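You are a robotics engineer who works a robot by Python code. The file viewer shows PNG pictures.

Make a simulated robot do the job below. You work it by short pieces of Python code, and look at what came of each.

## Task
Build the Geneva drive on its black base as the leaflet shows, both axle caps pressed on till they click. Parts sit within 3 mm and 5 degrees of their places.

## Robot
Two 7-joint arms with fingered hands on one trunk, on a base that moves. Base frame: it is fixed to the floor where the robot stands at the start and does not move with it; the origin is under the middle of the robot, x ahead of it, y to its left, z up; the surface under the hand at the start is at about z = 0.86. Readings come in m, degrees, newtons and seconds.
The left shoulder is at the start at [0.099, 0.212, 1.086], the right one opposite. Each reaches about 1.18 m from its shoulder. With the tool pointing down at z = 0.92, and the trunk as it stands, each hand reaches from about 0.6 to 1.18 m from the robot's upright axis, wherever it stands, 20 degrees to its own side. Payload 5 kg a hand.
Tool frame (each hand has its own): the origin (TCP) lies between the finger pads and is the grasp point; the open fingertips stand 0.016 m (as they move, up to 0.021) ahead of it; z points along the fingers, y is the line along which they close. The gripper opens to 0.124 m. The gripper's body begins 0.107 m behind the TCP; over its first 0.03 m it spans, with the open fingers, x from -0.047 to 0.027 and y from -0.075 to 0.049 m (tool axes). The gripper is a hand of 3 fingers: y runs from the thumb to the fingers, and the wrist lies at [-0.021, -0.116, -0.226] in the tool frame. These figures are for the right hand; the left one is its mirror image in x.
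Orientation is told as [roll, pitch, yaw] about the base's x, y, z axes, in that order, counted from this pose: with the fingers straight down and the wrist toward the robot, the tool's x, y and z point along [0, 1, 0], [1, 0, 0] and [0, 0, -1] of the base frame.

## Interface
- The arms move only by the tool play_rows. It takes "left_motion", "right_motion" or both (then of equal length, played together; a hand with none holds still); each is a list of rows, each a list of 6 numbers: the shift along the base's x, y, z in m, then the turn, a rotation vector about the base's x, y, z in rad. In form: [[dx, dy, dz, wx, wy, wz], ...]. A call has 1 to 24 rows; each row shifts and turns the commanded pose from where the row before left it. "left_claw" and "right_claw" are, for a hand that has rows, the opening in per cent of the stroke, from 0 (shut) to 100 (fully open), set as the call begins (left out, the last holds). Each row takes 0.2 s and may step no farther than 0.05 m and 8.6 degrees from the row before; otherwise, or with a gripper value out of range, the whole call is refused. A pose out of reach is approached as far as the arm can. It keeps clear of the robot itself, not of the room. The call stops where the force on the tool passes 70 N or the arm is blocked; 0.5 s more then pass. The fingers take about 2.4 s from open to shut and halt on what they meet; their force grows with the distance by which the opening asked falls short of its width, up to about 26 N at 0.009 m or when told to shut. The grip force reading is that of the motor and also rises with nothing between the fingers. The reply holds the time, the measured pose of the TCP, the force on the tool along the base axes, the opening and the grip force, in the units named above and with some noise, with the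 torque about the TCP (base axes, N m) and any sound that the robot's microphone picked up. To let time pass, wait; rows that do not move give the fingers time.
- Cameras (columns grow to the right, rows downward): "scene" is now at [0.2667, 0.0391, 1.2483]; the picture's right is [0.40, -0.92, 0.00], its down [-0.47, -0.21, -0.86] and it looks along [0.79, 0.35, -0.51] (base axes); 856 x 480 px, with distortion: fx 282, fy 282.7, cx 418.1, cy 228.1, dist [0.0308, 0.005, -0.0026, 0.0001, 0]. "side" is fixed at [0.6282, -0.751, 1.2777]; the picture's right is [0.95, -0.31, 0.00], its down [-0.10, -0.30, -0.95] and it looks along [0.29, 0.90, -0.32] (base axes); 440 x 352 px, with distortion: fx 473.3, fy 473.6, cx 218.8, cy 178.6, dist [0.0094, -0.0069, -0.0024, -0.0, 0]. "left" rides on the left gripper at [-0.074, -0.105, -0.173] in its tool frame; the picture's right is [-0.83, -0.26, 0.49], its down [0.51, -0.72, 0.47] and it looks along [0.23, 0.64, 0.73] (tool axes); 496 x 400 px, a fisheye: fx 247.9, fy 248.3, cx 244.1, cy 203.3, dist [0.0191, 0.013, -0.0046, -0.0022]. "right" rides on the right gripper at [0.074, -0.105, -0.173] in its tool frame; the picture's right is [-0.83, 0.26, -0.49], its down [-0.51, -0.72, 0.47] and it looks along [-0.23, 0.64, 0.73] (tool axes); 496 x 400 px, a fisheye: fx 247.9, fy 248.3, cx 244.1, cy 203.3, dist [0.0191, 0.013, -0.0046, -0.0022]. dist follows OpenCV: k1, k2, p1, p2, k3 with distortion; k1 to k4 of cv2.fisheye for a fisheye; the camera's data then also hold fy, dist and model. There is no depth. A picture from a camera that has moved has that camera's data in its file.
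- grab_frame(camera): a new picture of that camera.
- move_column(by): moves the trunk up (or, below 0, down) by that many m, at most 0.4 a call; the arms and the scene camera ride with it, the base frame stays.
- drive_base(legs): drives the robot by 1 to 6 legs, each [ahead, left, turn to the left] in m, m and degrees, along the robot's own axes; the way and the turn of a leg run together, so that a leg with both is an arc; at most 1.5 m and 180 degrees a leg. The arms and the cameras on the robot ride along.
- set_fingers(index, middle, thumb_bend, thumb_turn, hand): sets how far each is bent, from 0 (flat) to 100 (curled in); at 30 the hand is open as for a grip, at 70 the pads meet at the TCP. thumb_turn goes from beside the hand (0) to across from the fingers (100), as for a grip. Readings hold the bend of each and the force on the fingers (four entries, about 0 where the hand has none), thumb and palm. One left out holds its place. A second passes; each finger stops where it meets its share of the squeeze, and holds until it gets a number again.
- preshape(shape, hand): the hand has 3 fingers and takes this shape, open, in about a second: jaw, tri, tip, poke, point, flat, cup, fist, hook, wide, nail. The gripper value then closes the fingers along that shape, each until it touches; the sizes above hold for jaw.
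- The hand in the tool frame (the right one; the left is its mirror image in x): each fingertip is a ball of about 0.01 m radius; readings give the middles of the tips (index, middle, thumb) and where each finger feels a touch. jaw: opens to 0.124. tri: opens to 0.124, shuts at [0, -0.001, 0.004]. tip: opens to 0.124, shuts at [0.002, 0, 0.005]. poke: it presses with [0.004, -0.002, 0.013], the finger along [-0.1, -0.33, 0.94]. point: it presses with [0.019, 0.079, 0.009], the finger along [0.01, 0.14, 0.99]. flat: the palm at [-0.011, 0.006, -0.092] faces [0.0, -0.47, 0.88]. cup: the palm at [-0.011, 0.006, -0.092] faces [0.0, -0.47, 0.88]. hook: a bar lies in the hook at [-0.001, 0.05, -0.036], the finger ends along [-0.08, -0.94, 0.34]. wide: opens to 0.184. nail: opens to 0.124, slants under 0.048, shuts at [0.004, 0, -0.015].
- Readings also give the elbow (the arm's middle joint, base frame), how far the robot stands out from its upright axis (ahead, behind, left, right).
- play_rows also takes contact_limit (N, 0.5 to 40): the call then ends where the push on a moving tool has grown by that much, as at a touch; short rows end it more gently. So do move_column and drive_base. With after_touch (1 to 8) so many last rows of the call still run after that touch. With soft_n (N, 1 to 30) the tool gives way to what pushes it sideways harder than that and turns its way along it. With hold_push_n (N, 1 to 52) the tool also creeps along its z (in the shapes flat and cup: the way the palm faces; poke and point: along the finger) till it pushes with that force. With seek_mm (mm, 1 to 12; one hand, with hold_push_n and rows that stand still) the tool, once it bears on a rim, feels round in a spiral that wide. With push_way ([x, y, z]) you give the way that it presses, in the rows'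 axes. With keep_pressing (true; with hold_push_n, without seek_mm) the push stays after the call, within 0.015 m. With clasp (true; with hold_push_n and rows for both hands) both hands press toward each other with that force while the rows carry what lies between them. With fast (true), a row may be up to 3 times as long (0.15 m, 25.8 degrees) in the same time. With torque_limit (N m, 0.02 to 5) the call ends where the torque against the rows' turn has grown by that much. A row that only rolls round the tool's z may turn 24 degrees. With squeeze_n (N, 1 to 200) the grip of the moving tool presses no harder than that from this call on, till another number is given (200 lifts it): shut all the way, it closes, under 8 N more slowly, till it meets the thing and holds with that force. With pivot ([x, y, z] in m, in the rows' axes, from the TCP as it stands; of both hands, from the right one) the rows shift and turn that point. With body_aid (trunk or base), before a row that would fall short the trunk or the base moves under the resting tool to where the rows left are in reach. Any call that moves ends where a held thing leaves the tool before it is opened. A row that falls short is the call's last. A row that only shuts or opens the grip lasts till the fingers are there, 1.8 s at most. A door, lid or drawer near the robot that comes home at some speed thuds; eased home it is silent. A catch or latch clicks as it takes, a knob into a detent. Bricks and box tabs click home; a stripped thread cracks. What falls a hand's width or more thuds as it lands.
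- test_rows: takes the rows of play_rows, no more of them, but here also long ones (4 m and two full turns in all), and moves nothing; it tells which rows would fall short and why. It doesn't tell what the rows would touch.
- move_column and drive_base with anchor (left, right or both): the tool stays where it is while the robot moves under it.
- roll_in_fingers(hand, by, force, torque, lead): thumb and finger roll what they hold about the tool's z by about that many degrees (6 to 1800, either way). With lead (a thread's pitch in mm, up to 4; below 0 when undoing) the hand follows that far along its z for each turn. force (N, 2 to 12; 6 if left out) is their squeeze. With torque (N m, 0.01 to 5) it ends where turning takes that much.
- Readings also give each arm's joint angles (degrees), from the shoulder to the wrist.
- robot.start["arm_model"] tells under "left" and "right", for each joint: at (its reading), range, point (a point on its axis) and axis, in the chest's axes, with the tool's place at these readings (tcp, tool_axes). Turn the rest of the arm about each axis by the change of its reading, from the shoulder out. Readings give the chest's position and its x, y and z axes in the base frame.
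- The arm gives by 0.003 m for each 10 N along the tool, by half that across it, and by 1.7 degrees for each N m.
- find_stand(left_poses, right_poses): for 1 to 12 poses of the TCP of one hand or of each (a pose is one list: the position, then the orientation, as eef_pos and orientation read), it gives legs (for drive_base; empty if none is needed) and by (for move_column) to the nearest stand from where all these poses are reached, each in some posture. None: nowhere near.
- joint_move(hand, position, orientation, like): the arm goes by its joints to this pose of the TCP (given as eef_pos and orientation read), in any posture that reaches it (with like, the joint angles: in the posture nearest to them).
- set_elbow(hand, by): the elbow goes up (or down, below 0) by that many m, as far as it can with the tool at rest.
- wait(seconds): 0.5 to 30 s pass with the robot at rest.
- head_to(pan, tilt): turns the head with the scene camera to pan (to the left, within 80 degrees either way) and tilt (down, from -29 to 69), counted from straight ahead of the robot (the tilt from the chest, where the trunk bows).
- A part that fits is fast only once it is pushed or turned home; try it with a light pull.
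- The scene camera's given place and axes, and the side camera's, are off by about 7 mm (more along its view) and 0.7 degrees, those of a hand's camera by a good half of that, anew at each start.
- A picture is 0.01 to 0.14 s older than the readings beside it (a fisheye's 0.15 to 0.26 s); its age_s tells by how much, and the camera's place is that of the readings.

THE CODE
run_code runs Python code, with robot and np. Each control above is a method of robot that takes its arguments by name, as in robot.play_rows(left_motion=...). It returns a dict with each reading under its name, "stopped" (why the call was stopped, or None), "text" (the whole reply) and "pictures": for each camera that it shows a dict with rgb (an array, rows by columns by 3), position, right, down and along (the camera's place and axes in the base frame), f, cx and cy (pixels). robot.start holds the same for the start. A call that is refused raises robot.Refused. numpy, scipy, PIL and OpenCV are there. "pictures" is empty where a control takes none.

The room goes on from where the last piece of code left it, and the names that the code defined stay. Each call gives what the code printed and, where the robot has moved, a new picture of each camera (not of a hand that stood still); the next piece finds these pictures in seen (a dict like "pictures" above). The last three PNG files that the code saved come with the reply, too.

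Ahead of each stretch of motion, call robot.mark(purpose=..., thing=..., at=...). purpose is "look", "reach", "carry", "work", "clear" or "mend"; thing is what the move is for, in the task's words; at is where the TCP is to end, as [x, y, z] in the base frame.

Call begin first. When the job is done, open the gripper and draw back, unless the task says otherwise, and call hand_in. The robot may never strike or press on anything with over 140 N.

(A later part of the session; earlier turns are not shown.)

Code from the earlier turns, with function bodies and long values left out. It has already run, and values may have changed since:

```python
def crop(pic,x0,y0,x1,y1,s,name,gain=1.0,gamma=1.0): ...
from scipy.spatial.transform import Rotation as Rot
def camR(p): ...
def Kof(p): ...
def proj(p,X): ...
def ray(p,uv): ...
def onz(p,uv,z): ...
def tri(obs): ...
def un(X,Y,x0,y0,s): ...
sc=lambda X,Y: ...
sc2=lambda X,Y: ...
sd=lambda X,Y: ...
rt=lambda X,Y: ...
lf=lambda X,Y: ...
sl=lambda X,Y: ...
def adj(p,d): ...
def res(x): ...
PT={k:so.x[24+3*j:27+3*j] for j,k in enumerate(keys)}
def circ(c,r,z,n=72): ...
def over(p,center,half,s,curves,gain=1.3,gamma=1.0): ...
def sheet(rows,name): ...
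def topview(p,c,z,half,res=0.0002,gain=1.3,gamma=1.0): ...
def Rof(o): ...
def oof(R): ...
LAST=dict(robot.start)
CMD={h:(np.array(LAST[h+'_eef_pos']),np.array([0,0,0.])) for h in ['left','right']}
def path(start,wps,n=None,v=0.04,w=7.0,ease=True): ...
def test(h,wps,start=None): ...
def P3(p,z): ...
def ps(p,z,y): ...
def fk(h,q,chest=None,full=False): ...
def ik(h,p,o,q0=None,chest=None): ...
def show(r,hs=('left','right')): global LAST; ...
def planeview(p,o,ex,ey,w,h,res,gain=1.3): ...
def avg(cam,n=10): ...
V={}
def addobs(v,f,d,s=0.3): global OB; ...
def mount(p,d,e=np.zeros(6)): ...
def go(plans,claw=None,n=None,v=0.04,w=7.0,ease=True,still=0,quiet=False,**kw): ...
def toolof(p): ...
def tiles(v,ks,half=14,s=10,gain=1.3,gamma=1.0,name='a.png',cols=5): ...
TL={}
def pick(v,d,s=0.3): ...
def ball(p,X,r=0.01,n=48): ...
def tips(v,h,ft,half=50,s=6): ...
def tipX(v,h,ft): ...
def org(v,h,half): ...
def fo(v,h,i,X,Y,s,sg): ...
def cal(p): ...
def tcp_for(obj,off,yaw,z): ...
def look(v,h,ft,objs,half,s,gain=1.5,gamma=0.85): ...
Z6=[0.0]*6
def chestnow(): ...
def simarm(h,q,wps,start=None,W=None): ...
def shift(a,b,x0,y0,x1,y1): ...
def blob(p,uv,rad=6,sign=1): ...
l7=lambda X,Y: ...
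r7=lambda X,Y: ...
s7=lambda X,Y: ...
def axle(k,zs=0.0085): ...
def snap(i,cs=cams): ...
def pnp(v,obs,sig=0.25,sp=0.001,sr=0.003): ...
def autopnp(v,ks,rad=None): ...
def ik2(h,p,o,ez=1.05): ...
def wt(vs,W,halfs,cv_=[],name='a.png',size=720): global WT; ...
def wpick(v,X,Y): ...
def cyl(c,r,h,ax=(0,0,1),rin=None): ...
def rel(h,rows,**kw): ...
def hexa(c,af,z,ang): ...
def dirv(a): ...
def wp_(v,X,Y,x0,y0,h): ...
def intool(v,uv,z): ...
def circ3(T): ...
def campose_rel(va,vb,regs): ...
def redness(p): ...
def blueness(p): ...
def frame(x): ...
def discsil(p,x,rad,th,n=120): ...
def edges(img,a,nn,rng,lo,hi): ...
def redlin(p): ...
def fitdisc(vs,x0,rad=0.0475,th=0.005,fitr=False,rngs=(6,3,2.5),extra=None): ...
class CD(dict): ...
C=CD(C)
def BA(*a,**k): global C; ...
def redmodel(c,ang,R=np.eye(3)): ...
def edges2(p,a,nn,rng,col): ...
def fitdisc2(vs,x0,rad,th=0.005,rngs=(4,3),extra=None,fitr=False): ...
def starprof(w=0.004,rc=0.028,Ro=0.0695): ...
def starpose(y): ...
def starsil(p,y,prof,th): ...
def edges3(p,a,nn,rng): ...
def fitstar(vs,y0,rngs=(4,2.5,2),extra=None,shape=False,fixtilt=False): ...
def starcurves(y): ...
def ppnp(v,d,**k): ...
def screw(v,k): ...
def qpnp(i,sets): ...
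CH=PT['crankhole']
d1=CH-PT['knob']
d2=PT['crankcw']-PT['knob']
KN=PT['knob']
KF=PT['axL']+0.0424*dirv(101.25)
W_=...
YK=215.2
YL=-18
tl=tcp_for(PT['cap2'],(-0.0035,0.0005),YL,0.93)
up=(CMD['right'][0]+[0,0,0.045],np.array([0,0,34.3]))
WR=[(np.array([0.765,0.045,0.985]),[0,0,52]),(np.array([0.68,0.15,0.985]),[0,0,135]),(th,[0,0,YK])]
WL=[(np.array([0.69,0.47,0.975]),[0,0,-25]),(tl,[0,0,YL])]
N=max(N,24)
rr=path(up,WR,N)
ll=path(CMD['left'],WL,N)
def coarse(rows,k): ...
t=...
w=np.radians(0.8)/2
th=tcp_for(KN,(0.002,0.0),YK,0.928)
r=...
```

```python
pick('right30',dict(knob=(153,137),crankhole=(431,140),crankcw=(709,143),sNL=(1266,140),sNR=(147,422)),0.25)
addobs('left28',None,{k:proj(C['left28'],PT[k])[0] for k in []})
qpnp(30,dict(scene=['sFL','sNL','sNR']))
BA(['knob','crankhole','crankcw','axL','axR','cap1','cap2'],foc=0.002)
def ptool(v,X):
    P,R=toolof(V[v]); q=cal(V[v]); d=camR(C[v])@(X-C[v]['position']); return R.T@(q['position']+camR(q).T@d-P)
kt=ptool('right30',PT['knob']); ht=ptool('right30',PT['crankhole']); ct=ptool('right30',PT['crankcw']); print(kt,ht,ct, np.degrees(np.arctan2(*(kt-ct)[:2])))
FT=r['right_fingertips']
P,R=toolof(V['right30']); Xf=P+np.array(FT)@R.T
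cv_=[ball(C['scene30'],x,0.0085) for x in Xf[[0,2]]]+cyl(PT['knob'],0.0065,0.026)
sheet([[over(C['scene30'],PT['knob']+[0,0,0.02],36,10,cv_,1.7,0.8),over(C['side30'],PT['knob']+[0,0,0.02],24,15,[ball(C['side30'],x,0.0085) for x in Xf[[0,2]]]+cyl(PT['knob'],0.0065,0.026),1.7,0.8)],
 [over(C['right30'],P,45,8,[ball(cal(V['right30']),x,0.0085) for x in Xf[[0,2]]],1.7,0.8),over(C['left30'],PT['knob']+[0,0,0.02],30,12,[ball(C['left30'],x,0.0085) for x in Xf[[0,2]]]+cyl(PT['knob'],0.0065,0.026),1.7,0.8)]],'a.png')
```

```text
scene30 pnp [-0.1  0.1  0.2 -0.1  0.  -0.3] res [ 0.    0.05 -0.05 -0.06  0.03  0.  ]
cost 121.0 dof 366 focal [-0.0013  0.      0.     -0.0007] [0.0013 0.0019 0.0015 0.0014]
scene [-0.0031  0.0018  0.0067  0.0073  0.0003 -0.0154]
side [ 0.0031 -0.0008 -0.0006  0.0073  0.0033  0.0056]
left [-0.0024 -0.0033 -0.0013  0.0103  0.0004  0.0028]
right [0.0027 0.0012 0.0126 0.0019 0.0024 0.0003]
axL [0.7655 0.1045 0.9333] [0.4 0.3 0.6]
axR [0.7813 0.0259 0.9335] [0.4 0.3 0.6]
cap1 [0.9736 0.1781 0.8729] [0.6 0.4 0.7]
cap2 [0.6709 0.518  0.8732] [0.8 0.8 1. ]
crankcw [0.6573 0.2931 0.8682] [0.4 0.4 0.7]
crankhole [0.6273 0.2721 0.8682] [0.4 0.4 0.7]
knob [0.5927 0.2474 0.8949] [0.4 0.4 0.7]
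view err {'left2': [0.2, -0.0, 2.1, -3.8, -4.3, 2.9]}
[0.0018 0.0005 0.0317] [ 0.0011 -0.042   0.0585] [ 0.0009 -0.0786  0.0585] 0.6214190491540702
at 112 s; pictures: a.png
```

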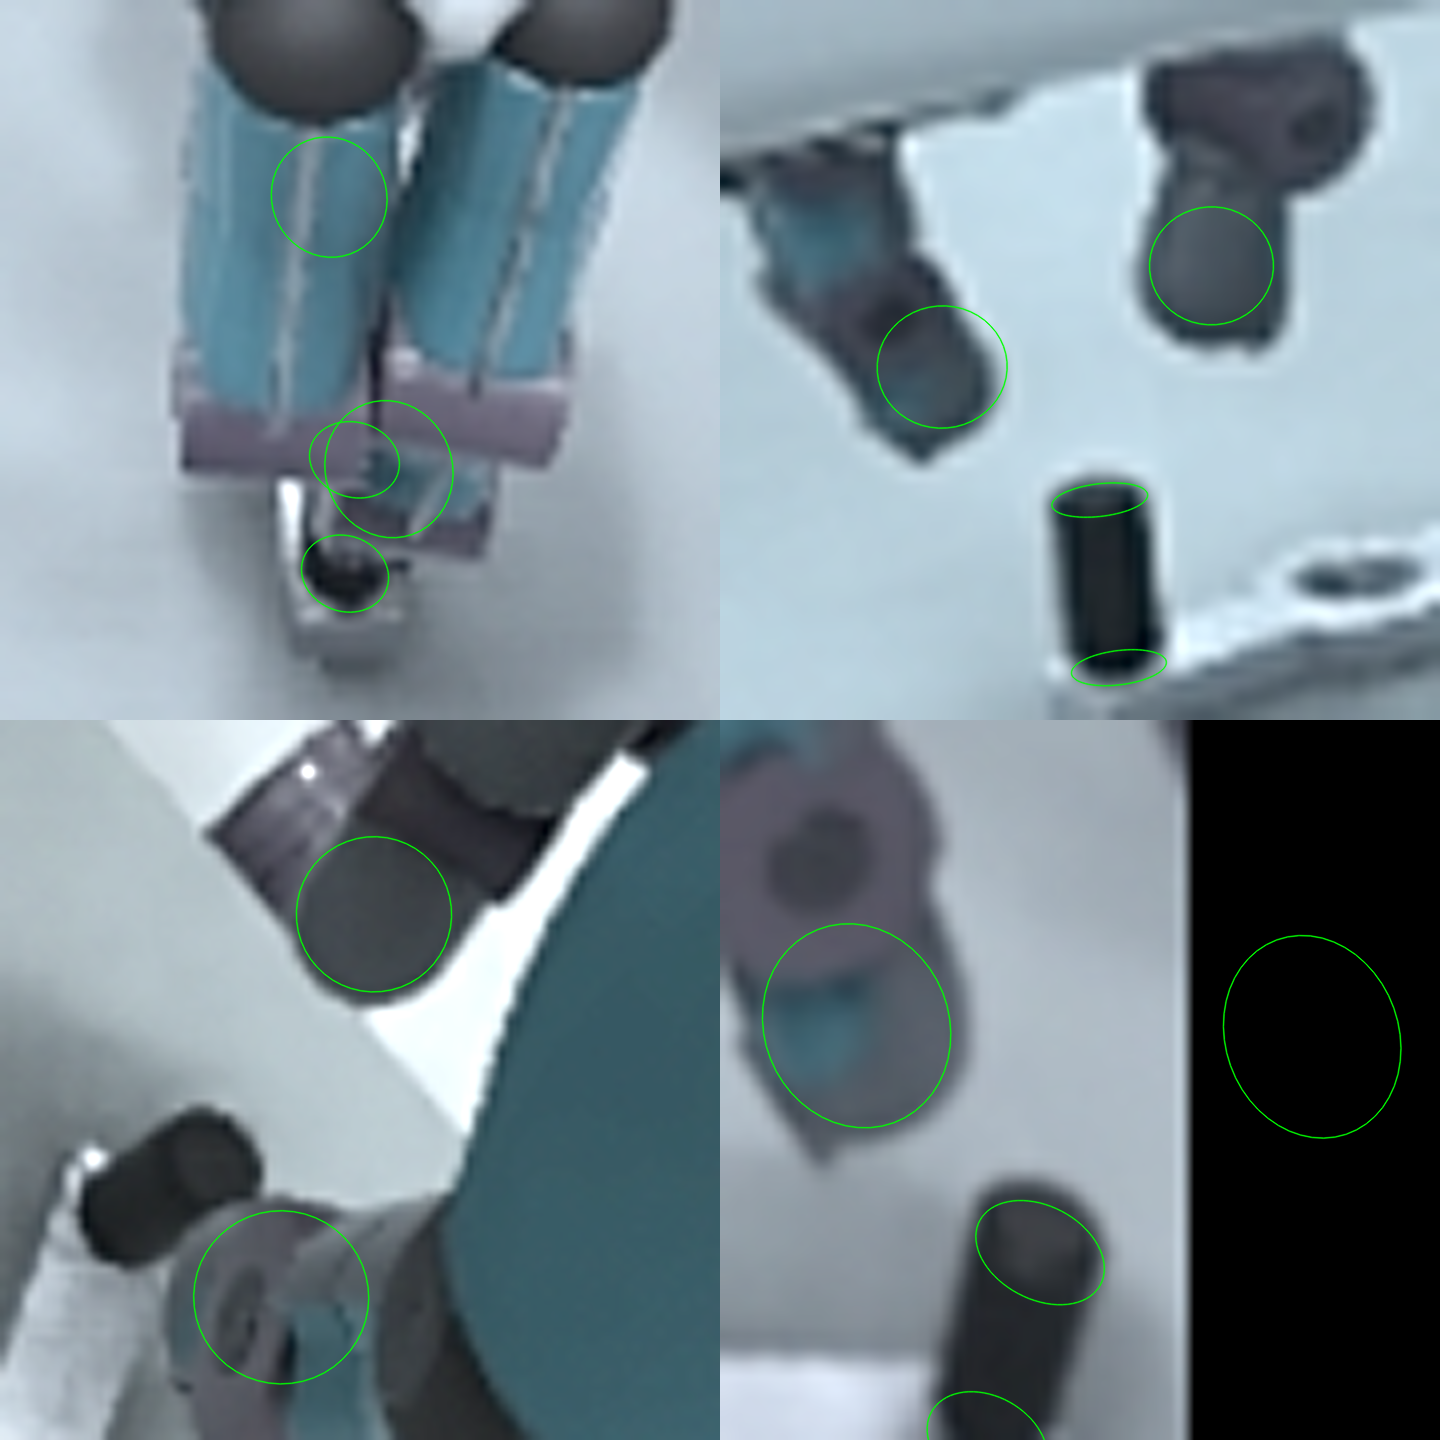

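```python
Rt=Rof([0,0,YK]); d=Rt@np.array([0.0006,0.0003,0]); w=np.radians(-4.4)/4
rows=[[d[0]/4,d[1]/4,-0.005,0,0,w]]*4+[[0,0,-0.005]]*2+[[0,0,-0.0035],[0,0,-0.002],[0,0,-0.0007],Z6]
r=rel('right',rows,contact_limit=3)
A31=snap(31)
tiles('right31',['knob','crankhole','crankcw','sNL'],name='a.png',gain=1.4,half=25,s=7,cols=4)
print(CMD['right'])
```

```text
t 114.0 stopped None
  right_eef_pos: [0.5924, 0.2495, 0.892]
  right_orientation: [0.1, 0.0, -149.5]
  right_ft_force: [0.4, 0.2, -0.7]
  right_ft_torque: [-0.02, 0.0, 0.0]
  right_gripper_width: 0.027
  right_grip_force: 0.0
  right_shape: tip
  right_bend: [60.0, 93.0, 62.0, 100.0]
  right_finger forces: [0.0, 0.1, 0.0, 0.0, 0.1, 0.0]
  right_fingertips: [[0.0025, 0.0226, 0.005], [-0.0136, -0.0045, -0.057], [-0.0002, -0.0234, 0.0039]]
  right_joint angles: [130.2, 11.6, -91.3, 97.9, 128.5, -102.9, -109.6]
  right_elbow: [0.7, -0.1157, 1.1216]
  right joints allow a turn about the tool's z of: [280.0, -70.0]
(array([0.5919, 0.2486, 0.8918]), array([  0. ,   0. , 210.8]))
at 114 s; pictures: scene, right, side, a.png
```

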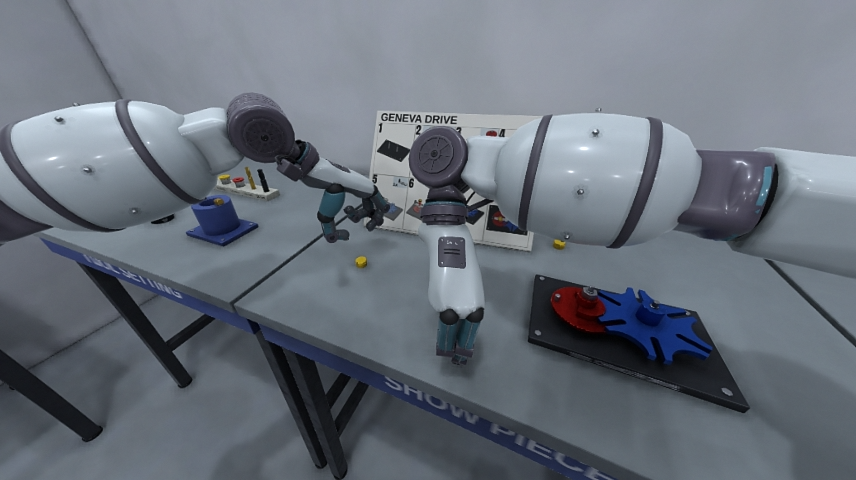

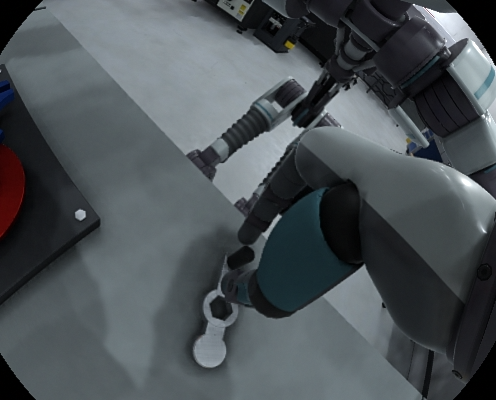

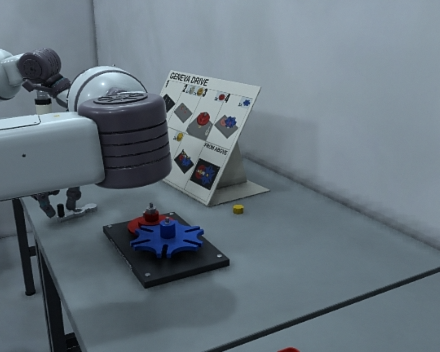

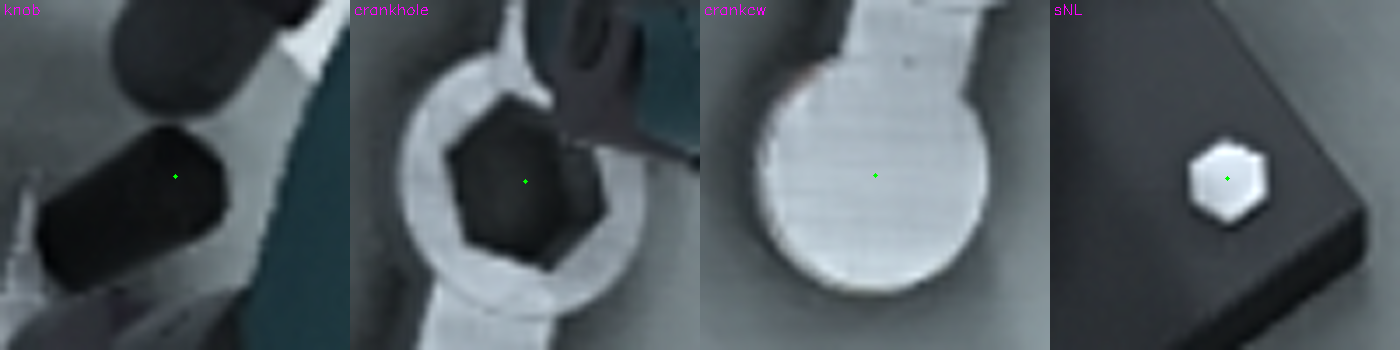

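```python
ppnp('right31',dict(knob=(176,179),crankhole=(527,182),crankcw=(875,177),sNL=(1228,181)))
kt=ptool('right31',PT['knob']); ht=ptool('right31',PT['crankhole']); ct=ptool('right31',PT['crankcw']); print(kt,ht,ct, np.degrees(np.arctan2(*(kt-ct)[:2])))
if abs(kt[0]-0.001)<0.0017:
    r=rel('right',[Z6]*9,right_claw=0,squeeze_n=18)
    A32=snap(32)
    tiles('right32',['knob','crankhole','crankcw','sNL'],name='a.png',gain=1.4,half=25,s=7,cols=4)
```

```text
right31 pnp [-0.1 -0.3  0.1 -0.1 -0.4 -0.1] res [-0.03 -0.13 -0.17  0.2   0.13 -0.02  0.06 -0.05]
[ 0.0004  0.0007 -0.0029] [-0.0033 -0.0416  0.0238] [-0.0061 -0.0782  0.0238] 4.770820939195528
t 116.8 stopped None
  right_eef_pos: [0.5923, 0.2495, 0.8919]
  right_orientation: [0.1, -0.1, -149.5]
  right_ft_force: [0.5, 0.0, -0.9]
  right_mean force: [-0.03, -0.1, 0.08]
  right_ft_torque: [0.0, 0.01, 0.0]
  right_gripper_width: 0.0097
  right_grip_force: 18.0
  right_shape: tip
  right_bend: [66.0, 100.0, 67.0, 100.0]
  right_finger forces: [15.4, 0.0, 0.1, 0.1, 15.7, 0.1]
  right_fingertips: [[0.0026, 0.0136, 0.0048], [-0.0123, -0.0043, -0.07], [-0.0008, -0.0151, 0.0035]]
  right_touch: [[0.0011, 0.0083, 0.0054], -, [-0.0003, -0.0062, 0.0021]]
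  right_joint angles: [130.2, 11.6, -91.3, 97.9, 128.5, -102.9, -109.6]
  right_elbow: [0.7, -0.1157, 1.1216]
  right joints allow a turn about the tool's z of: [280.0, -70.0]
at 117 s; pictures: scene, right, side, a.png
```

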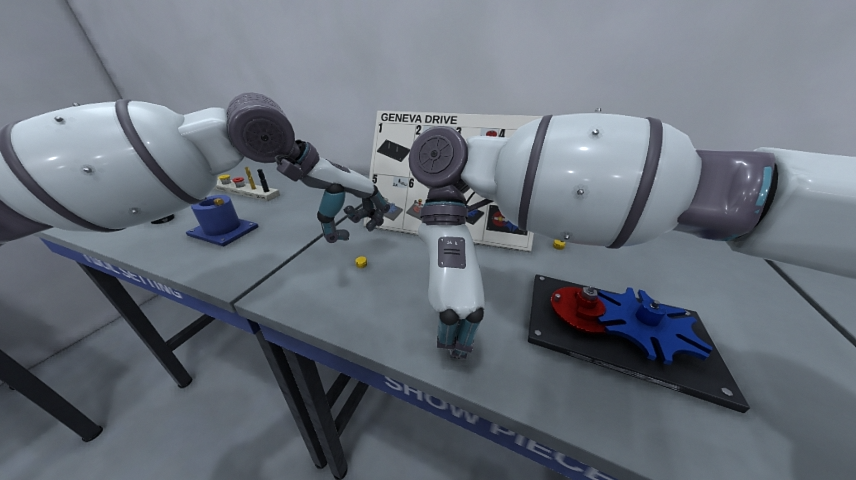

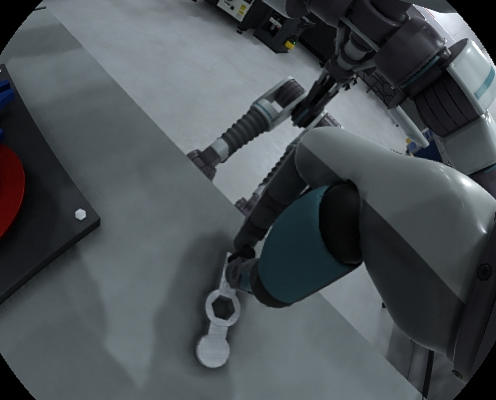

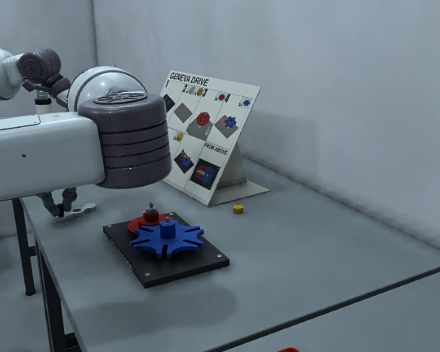

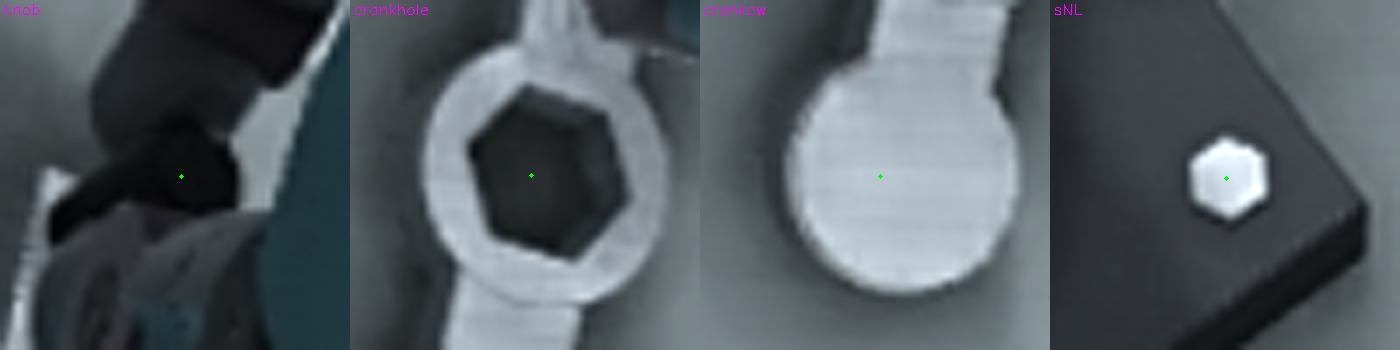

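```python
robot.mark(purpose='carry',thing='crank',at=[0.758,0.146,0.946])
r=rel('right',[[0,0,0.002],[0,0,0.005],[0,0,0.008],[0,0,0.009],[0,0,0.006]])
A33=snap(33)
kn=np.array(r['right_eef_pos'])
sheet([[crop(A32['right'],180,235,280,375,5,None,1.5,0.85),crop(A33['right'],180,235,280,375,5,None,1.5,0.85)],[crop(A32['side'],40,175,110,225,7,None,1.6,0.85),crop(A33['side'],40,175,110,225,7,None,1.6,0.85)],[crop(A32['left'],396,75,496,160,5,None,1.6,0.85),crop(A33['left'],396,75,496,160,5,None,1.6,0.85)]],'a.png')
```

```text
t 118.2 stopped None
  right_eef_pos: [0.5899, 0.2497, 0.9208]
  right_orientation: [0.1, 0.0, -149.5]
  right_ft_force: [-0.4, 0.4, -0.8]
  right_ft_torque: [-0.02, 0.03, 0.0]
  right_gripper_width: 0.0097
  right_grip_force: 18.0
  right_shape: tip
  right_bend: [66.0, 100.0, 67.0, 100.0]
  right_finger forces: [15.3, 0.0, 0.0, 0.1, 15.6, 0.0]
  right_fingertips: [[0.0026, 0.0136, 0.0048], [-0.0123, -0.0043, -0.07], [-0.0008, -0.0151, 0.0035]]
  right_touch: [[0.001, 0.0078, 0.0043], -, [0.0006, -0.0057, 0.0032]]
  right_joint angles: [132.2, 11.6, -89.9, 97.8, 130.9, -104.2, -108.7]
  right_elbow: [0.6998, -0.115, 1.1405]
  right joints allow a turn about the tool's z of: [280.0, -70.0]
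at 118 s; pictures: scene, right, side, a.png
```

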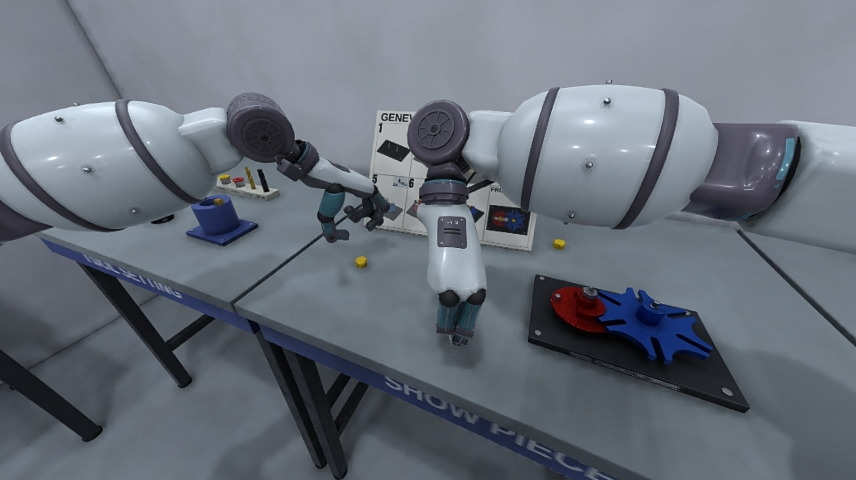

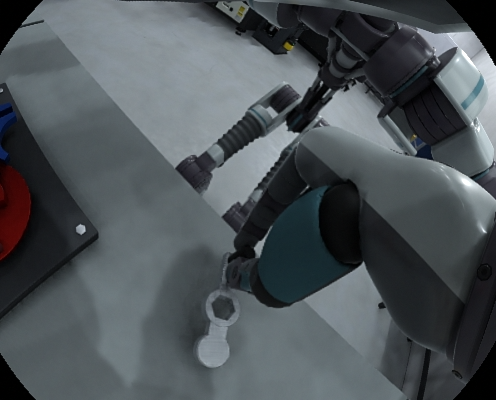

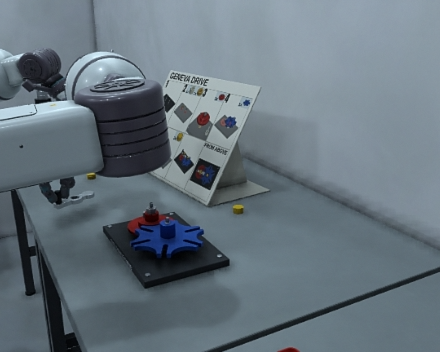

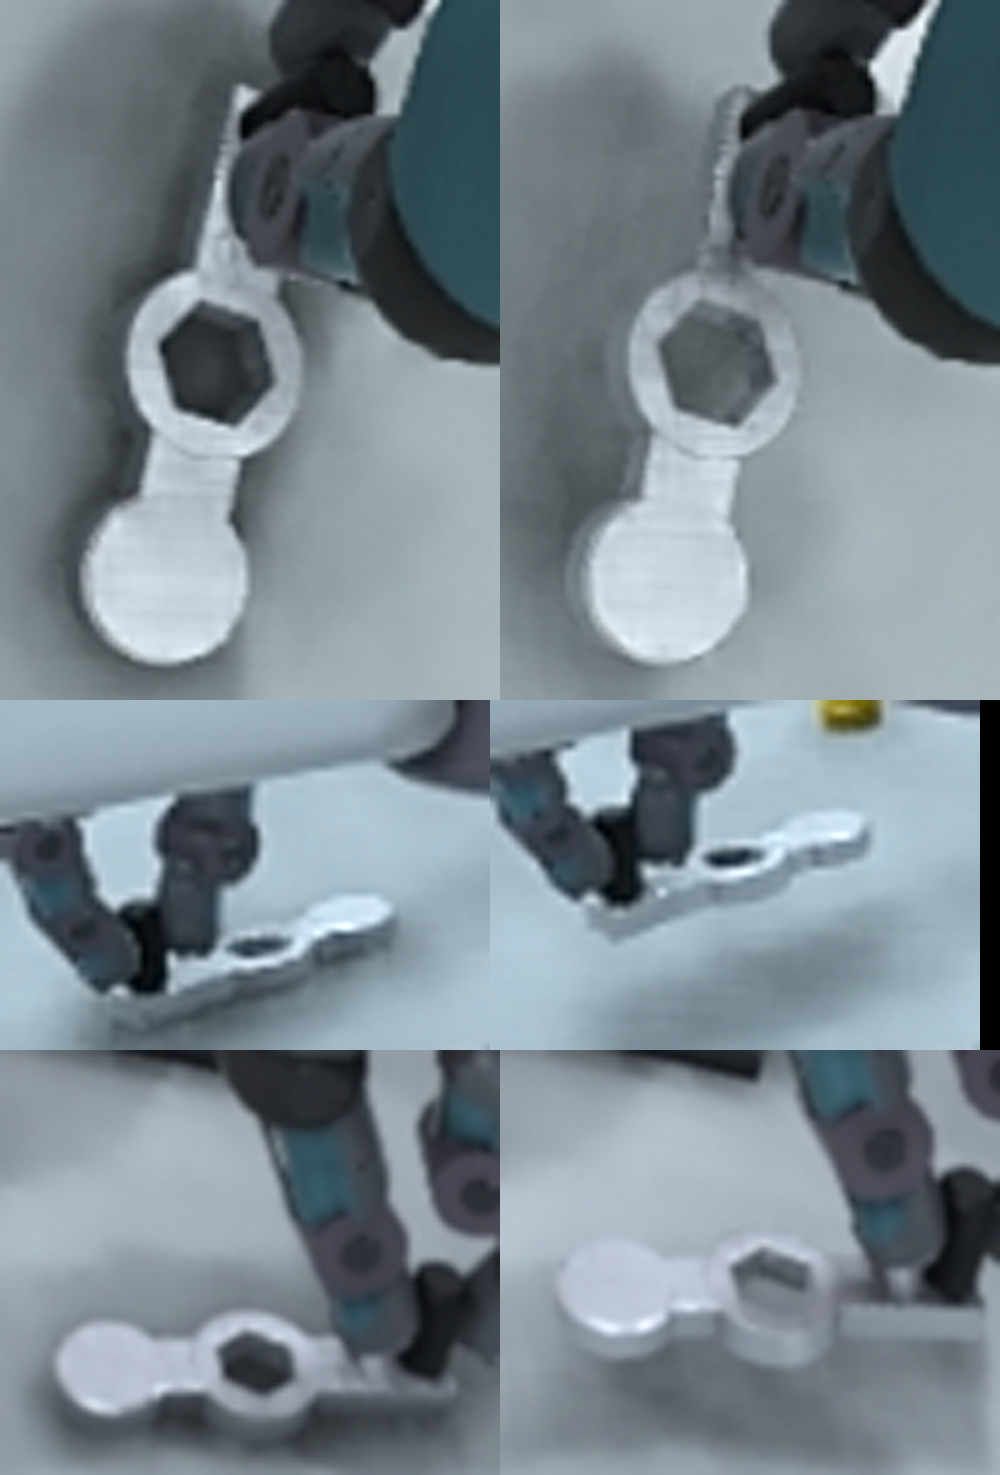

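```python
import inspect
T=tcp_for(PT['axL'],(-0.0045,-0.0415),95,0.983); print(T)
robot.mark(purpose='carry',thing='crank',at=[T[0],T[1],0.9465])
r=go({'right':[((0.612,0.238,0.972),[0,0,192]),((0.715,0.175,0.992),[0,0,122]),(T,[0,0,95])]},v=0.03,w=7.0,still=3)
snap(34)
sheet([[V['right34']['rgb'],V['scene34']['rgb'][:400,200:700]]],'a.png')
```

```text
[0.7574 0.1455 0.983 ]
t 123.1 stopped None
  right_eef_pos: [0.7555, 0.1461, 0.9822]
  right_orientation: [0.3, 0.1, 94.7]
  right_ft_force: [-0.2, -0.3, -0.9]
  right_mean force: [0.2, 0.16, -0.8]
  right_ft_torque: [0.0, -0.01, -0.01]
  right_gripper_width: 0.0097
  right_grip_force: 17.9
  right_shape: tip
  right_bend: [66.0, 100.0, 67.0, 100.0]
  right_finger forces: [15.5, 0.0, 0.0, 0.0, 15.5, 0.0]
  right_fingertips: [[0.0026, 0.0136, 0.0048], [-0.0123, -0.0026, -0.0716], [-0.0008, -0.0151, 0.0035]]
  right_touch: [[0.0009, 0.0082, 0.0044], -, [0.0003, -0.0061, 0.0034]]
  right_joint angles: [147.4, 43.5, -102.8, 107.3, 121.8, -53.9, -27.7]
  right_elbow: [0.6212, -0.3799, 1.2149]
  right joints allow a turn about the tool's z of: [200.0, -150.0]
at 123 s; pictures: scene, right, side, a.png
```

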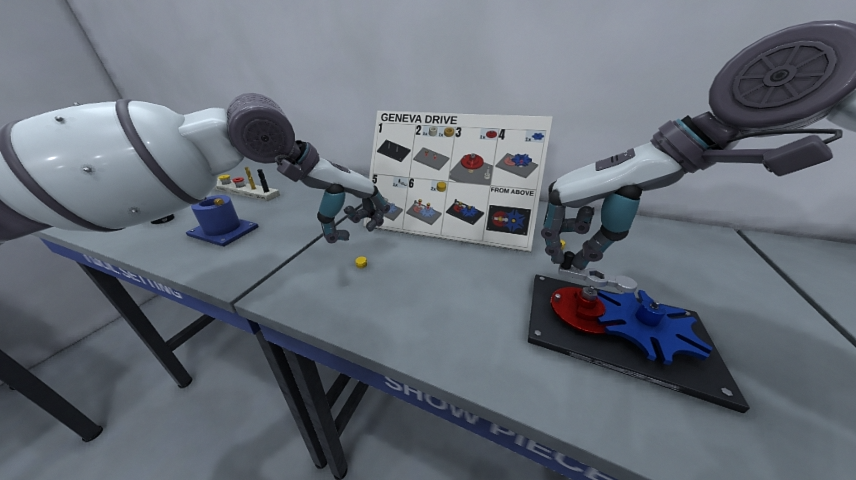

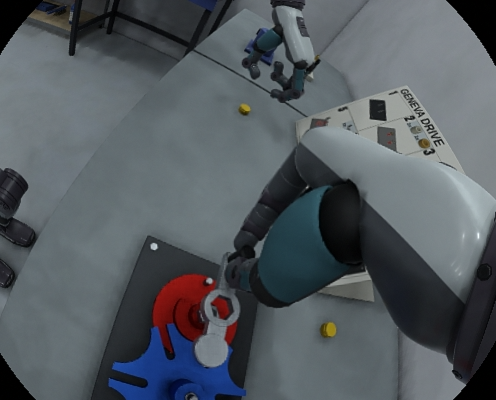

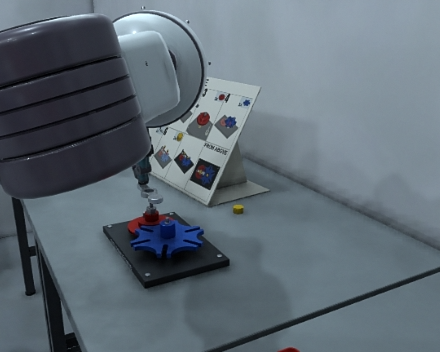

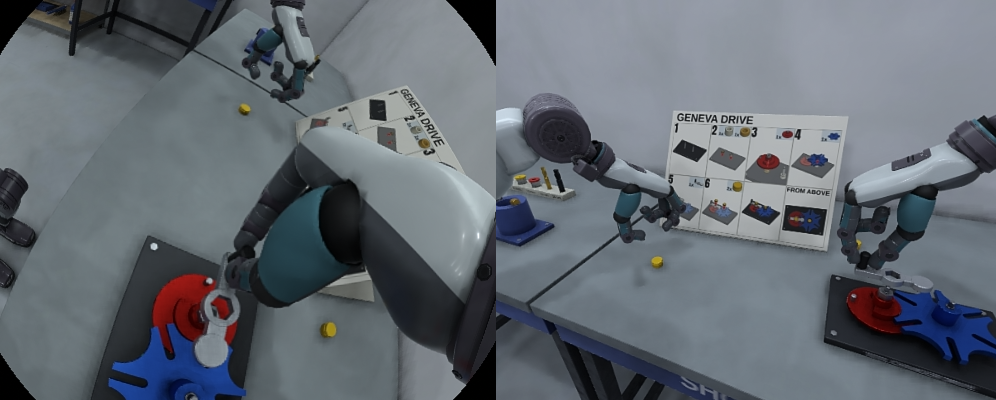

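```python
tiles('right34',['sNL','sFL','axL','axR','cap1'],name='b.png')
tiles('scene34',['sNL','sFL','sNR','axL','axR'],name='c.png')
P,R=toolof(V['right34']); H=P+R@np.array([-0.0055,-0.0415,0.0235]); print(P,H)
wt(['right34','scene34','side34'],H-[0,0,0.012],[60,60,45],[hexa(H,0.019,H[2],101.25)]+axle('axL'),name='a.png')
```

```text
[0.7557 0.1465 0.9829] [0.7646 0.1056 0.9595]
at 123 s; pictures: b.png, c.png, a.png
```

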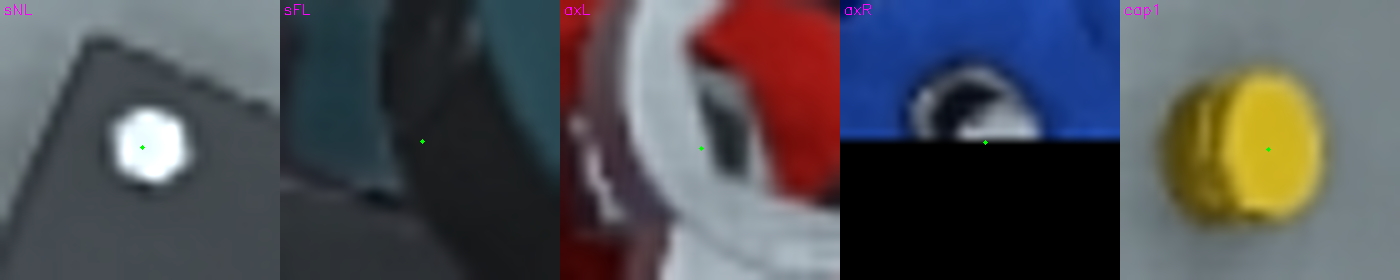

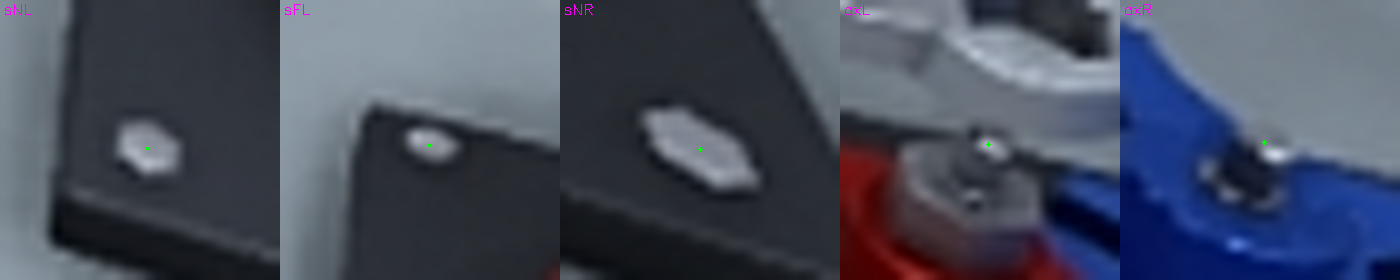

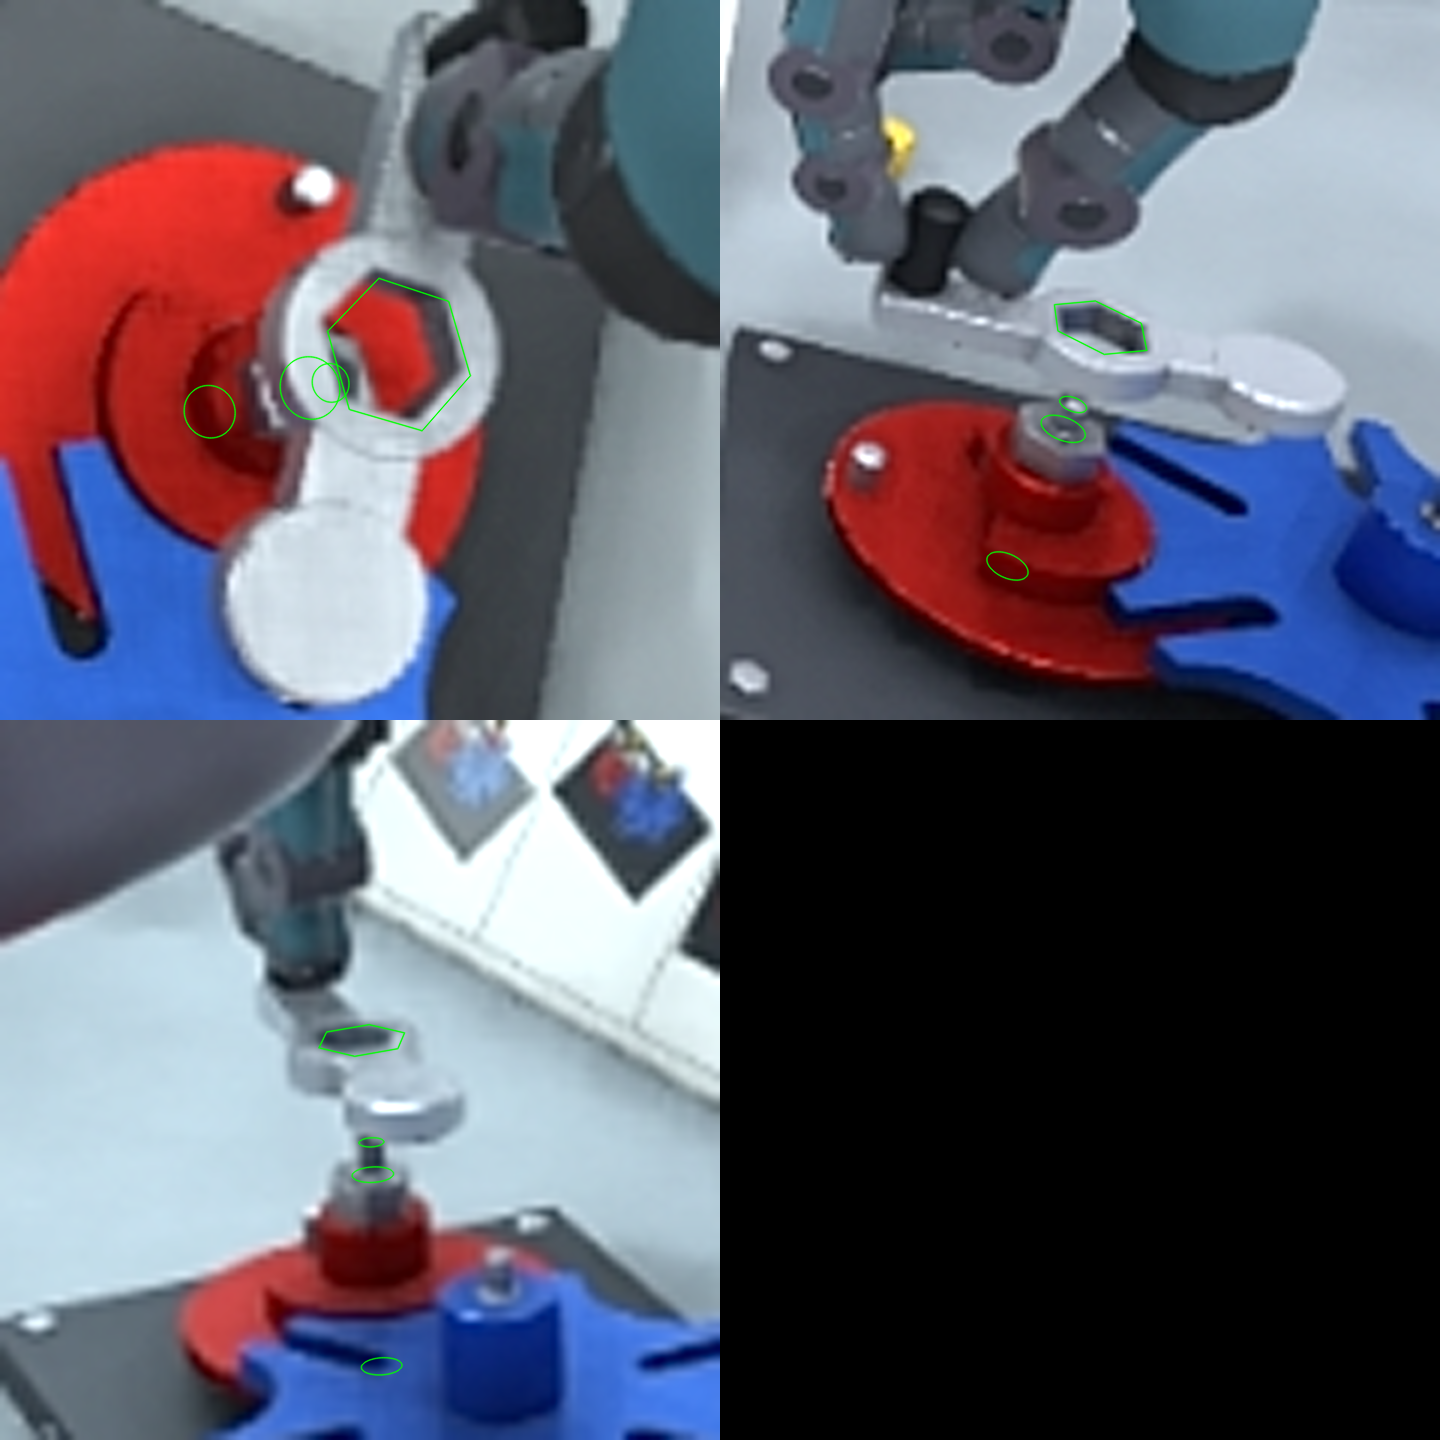

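```python
qpnp(34,dict(scene=['sNL','sFL','sNR'],side=['sNL','sFL','sNR','sFR']))
tiles('right34',['sNL','sFL','axL','axR','cap1'],name='b.png')
o={'sNL':screw('right34','sNL'),'cap1':un(1273-TL['right34']['cap1'][3],144,*TL['right34']['cap1'][:3])}
pnp('right34',o)
def crankm(H,ang,tilt=(0,0),af=0.019):
    Rm=Rot.from_rotvec([tilt[0],tilt[1],0]).as_matrix(); d=np.r_[dirv(ang)[:2],0]; O=np.zeros(3)
    cs=[hexa(O,af,0,ang),hexa(O,af,-0.008,ang),circ(O,0.0165,0),circ(-0.0366*d,0.0135,0),circ(0.042*d,0.0065,0.0265),circ(0.042*d,0.0065,0)]
    return [H+c@Rm.T for c in cs]
wt(['right34','scene34','side34'],H,[36,36,24],crankm(H,101.25)+axle('axL')+[hexa(PT['axL'],0.018,0.924,101.4)],name='a.png')
wt(['right34','scene34','side34'],H,[36,36,24],[],name='c.png')
```

```text
scene34 pnp [-0.1  0.1  0.3 -0.2  0.4 -0.2] res [-0.03 -0.13 -0.06  0.12  0.05  0.02]
side34 pnp [-0.3  0.4  0.2 -0.8 -0.2 -0.9] res [ 0.01  0.19  0.25  0.08 -0.15 -0.15 -0.1  -0.1 ]
right34 pnp [-0.5 -0.5  0.1 -1.1  0.9 -0.6] res [-0.05 -0.02  0.02  0.05]
at 123 s; pictures: b.png, a.png, c.png
```

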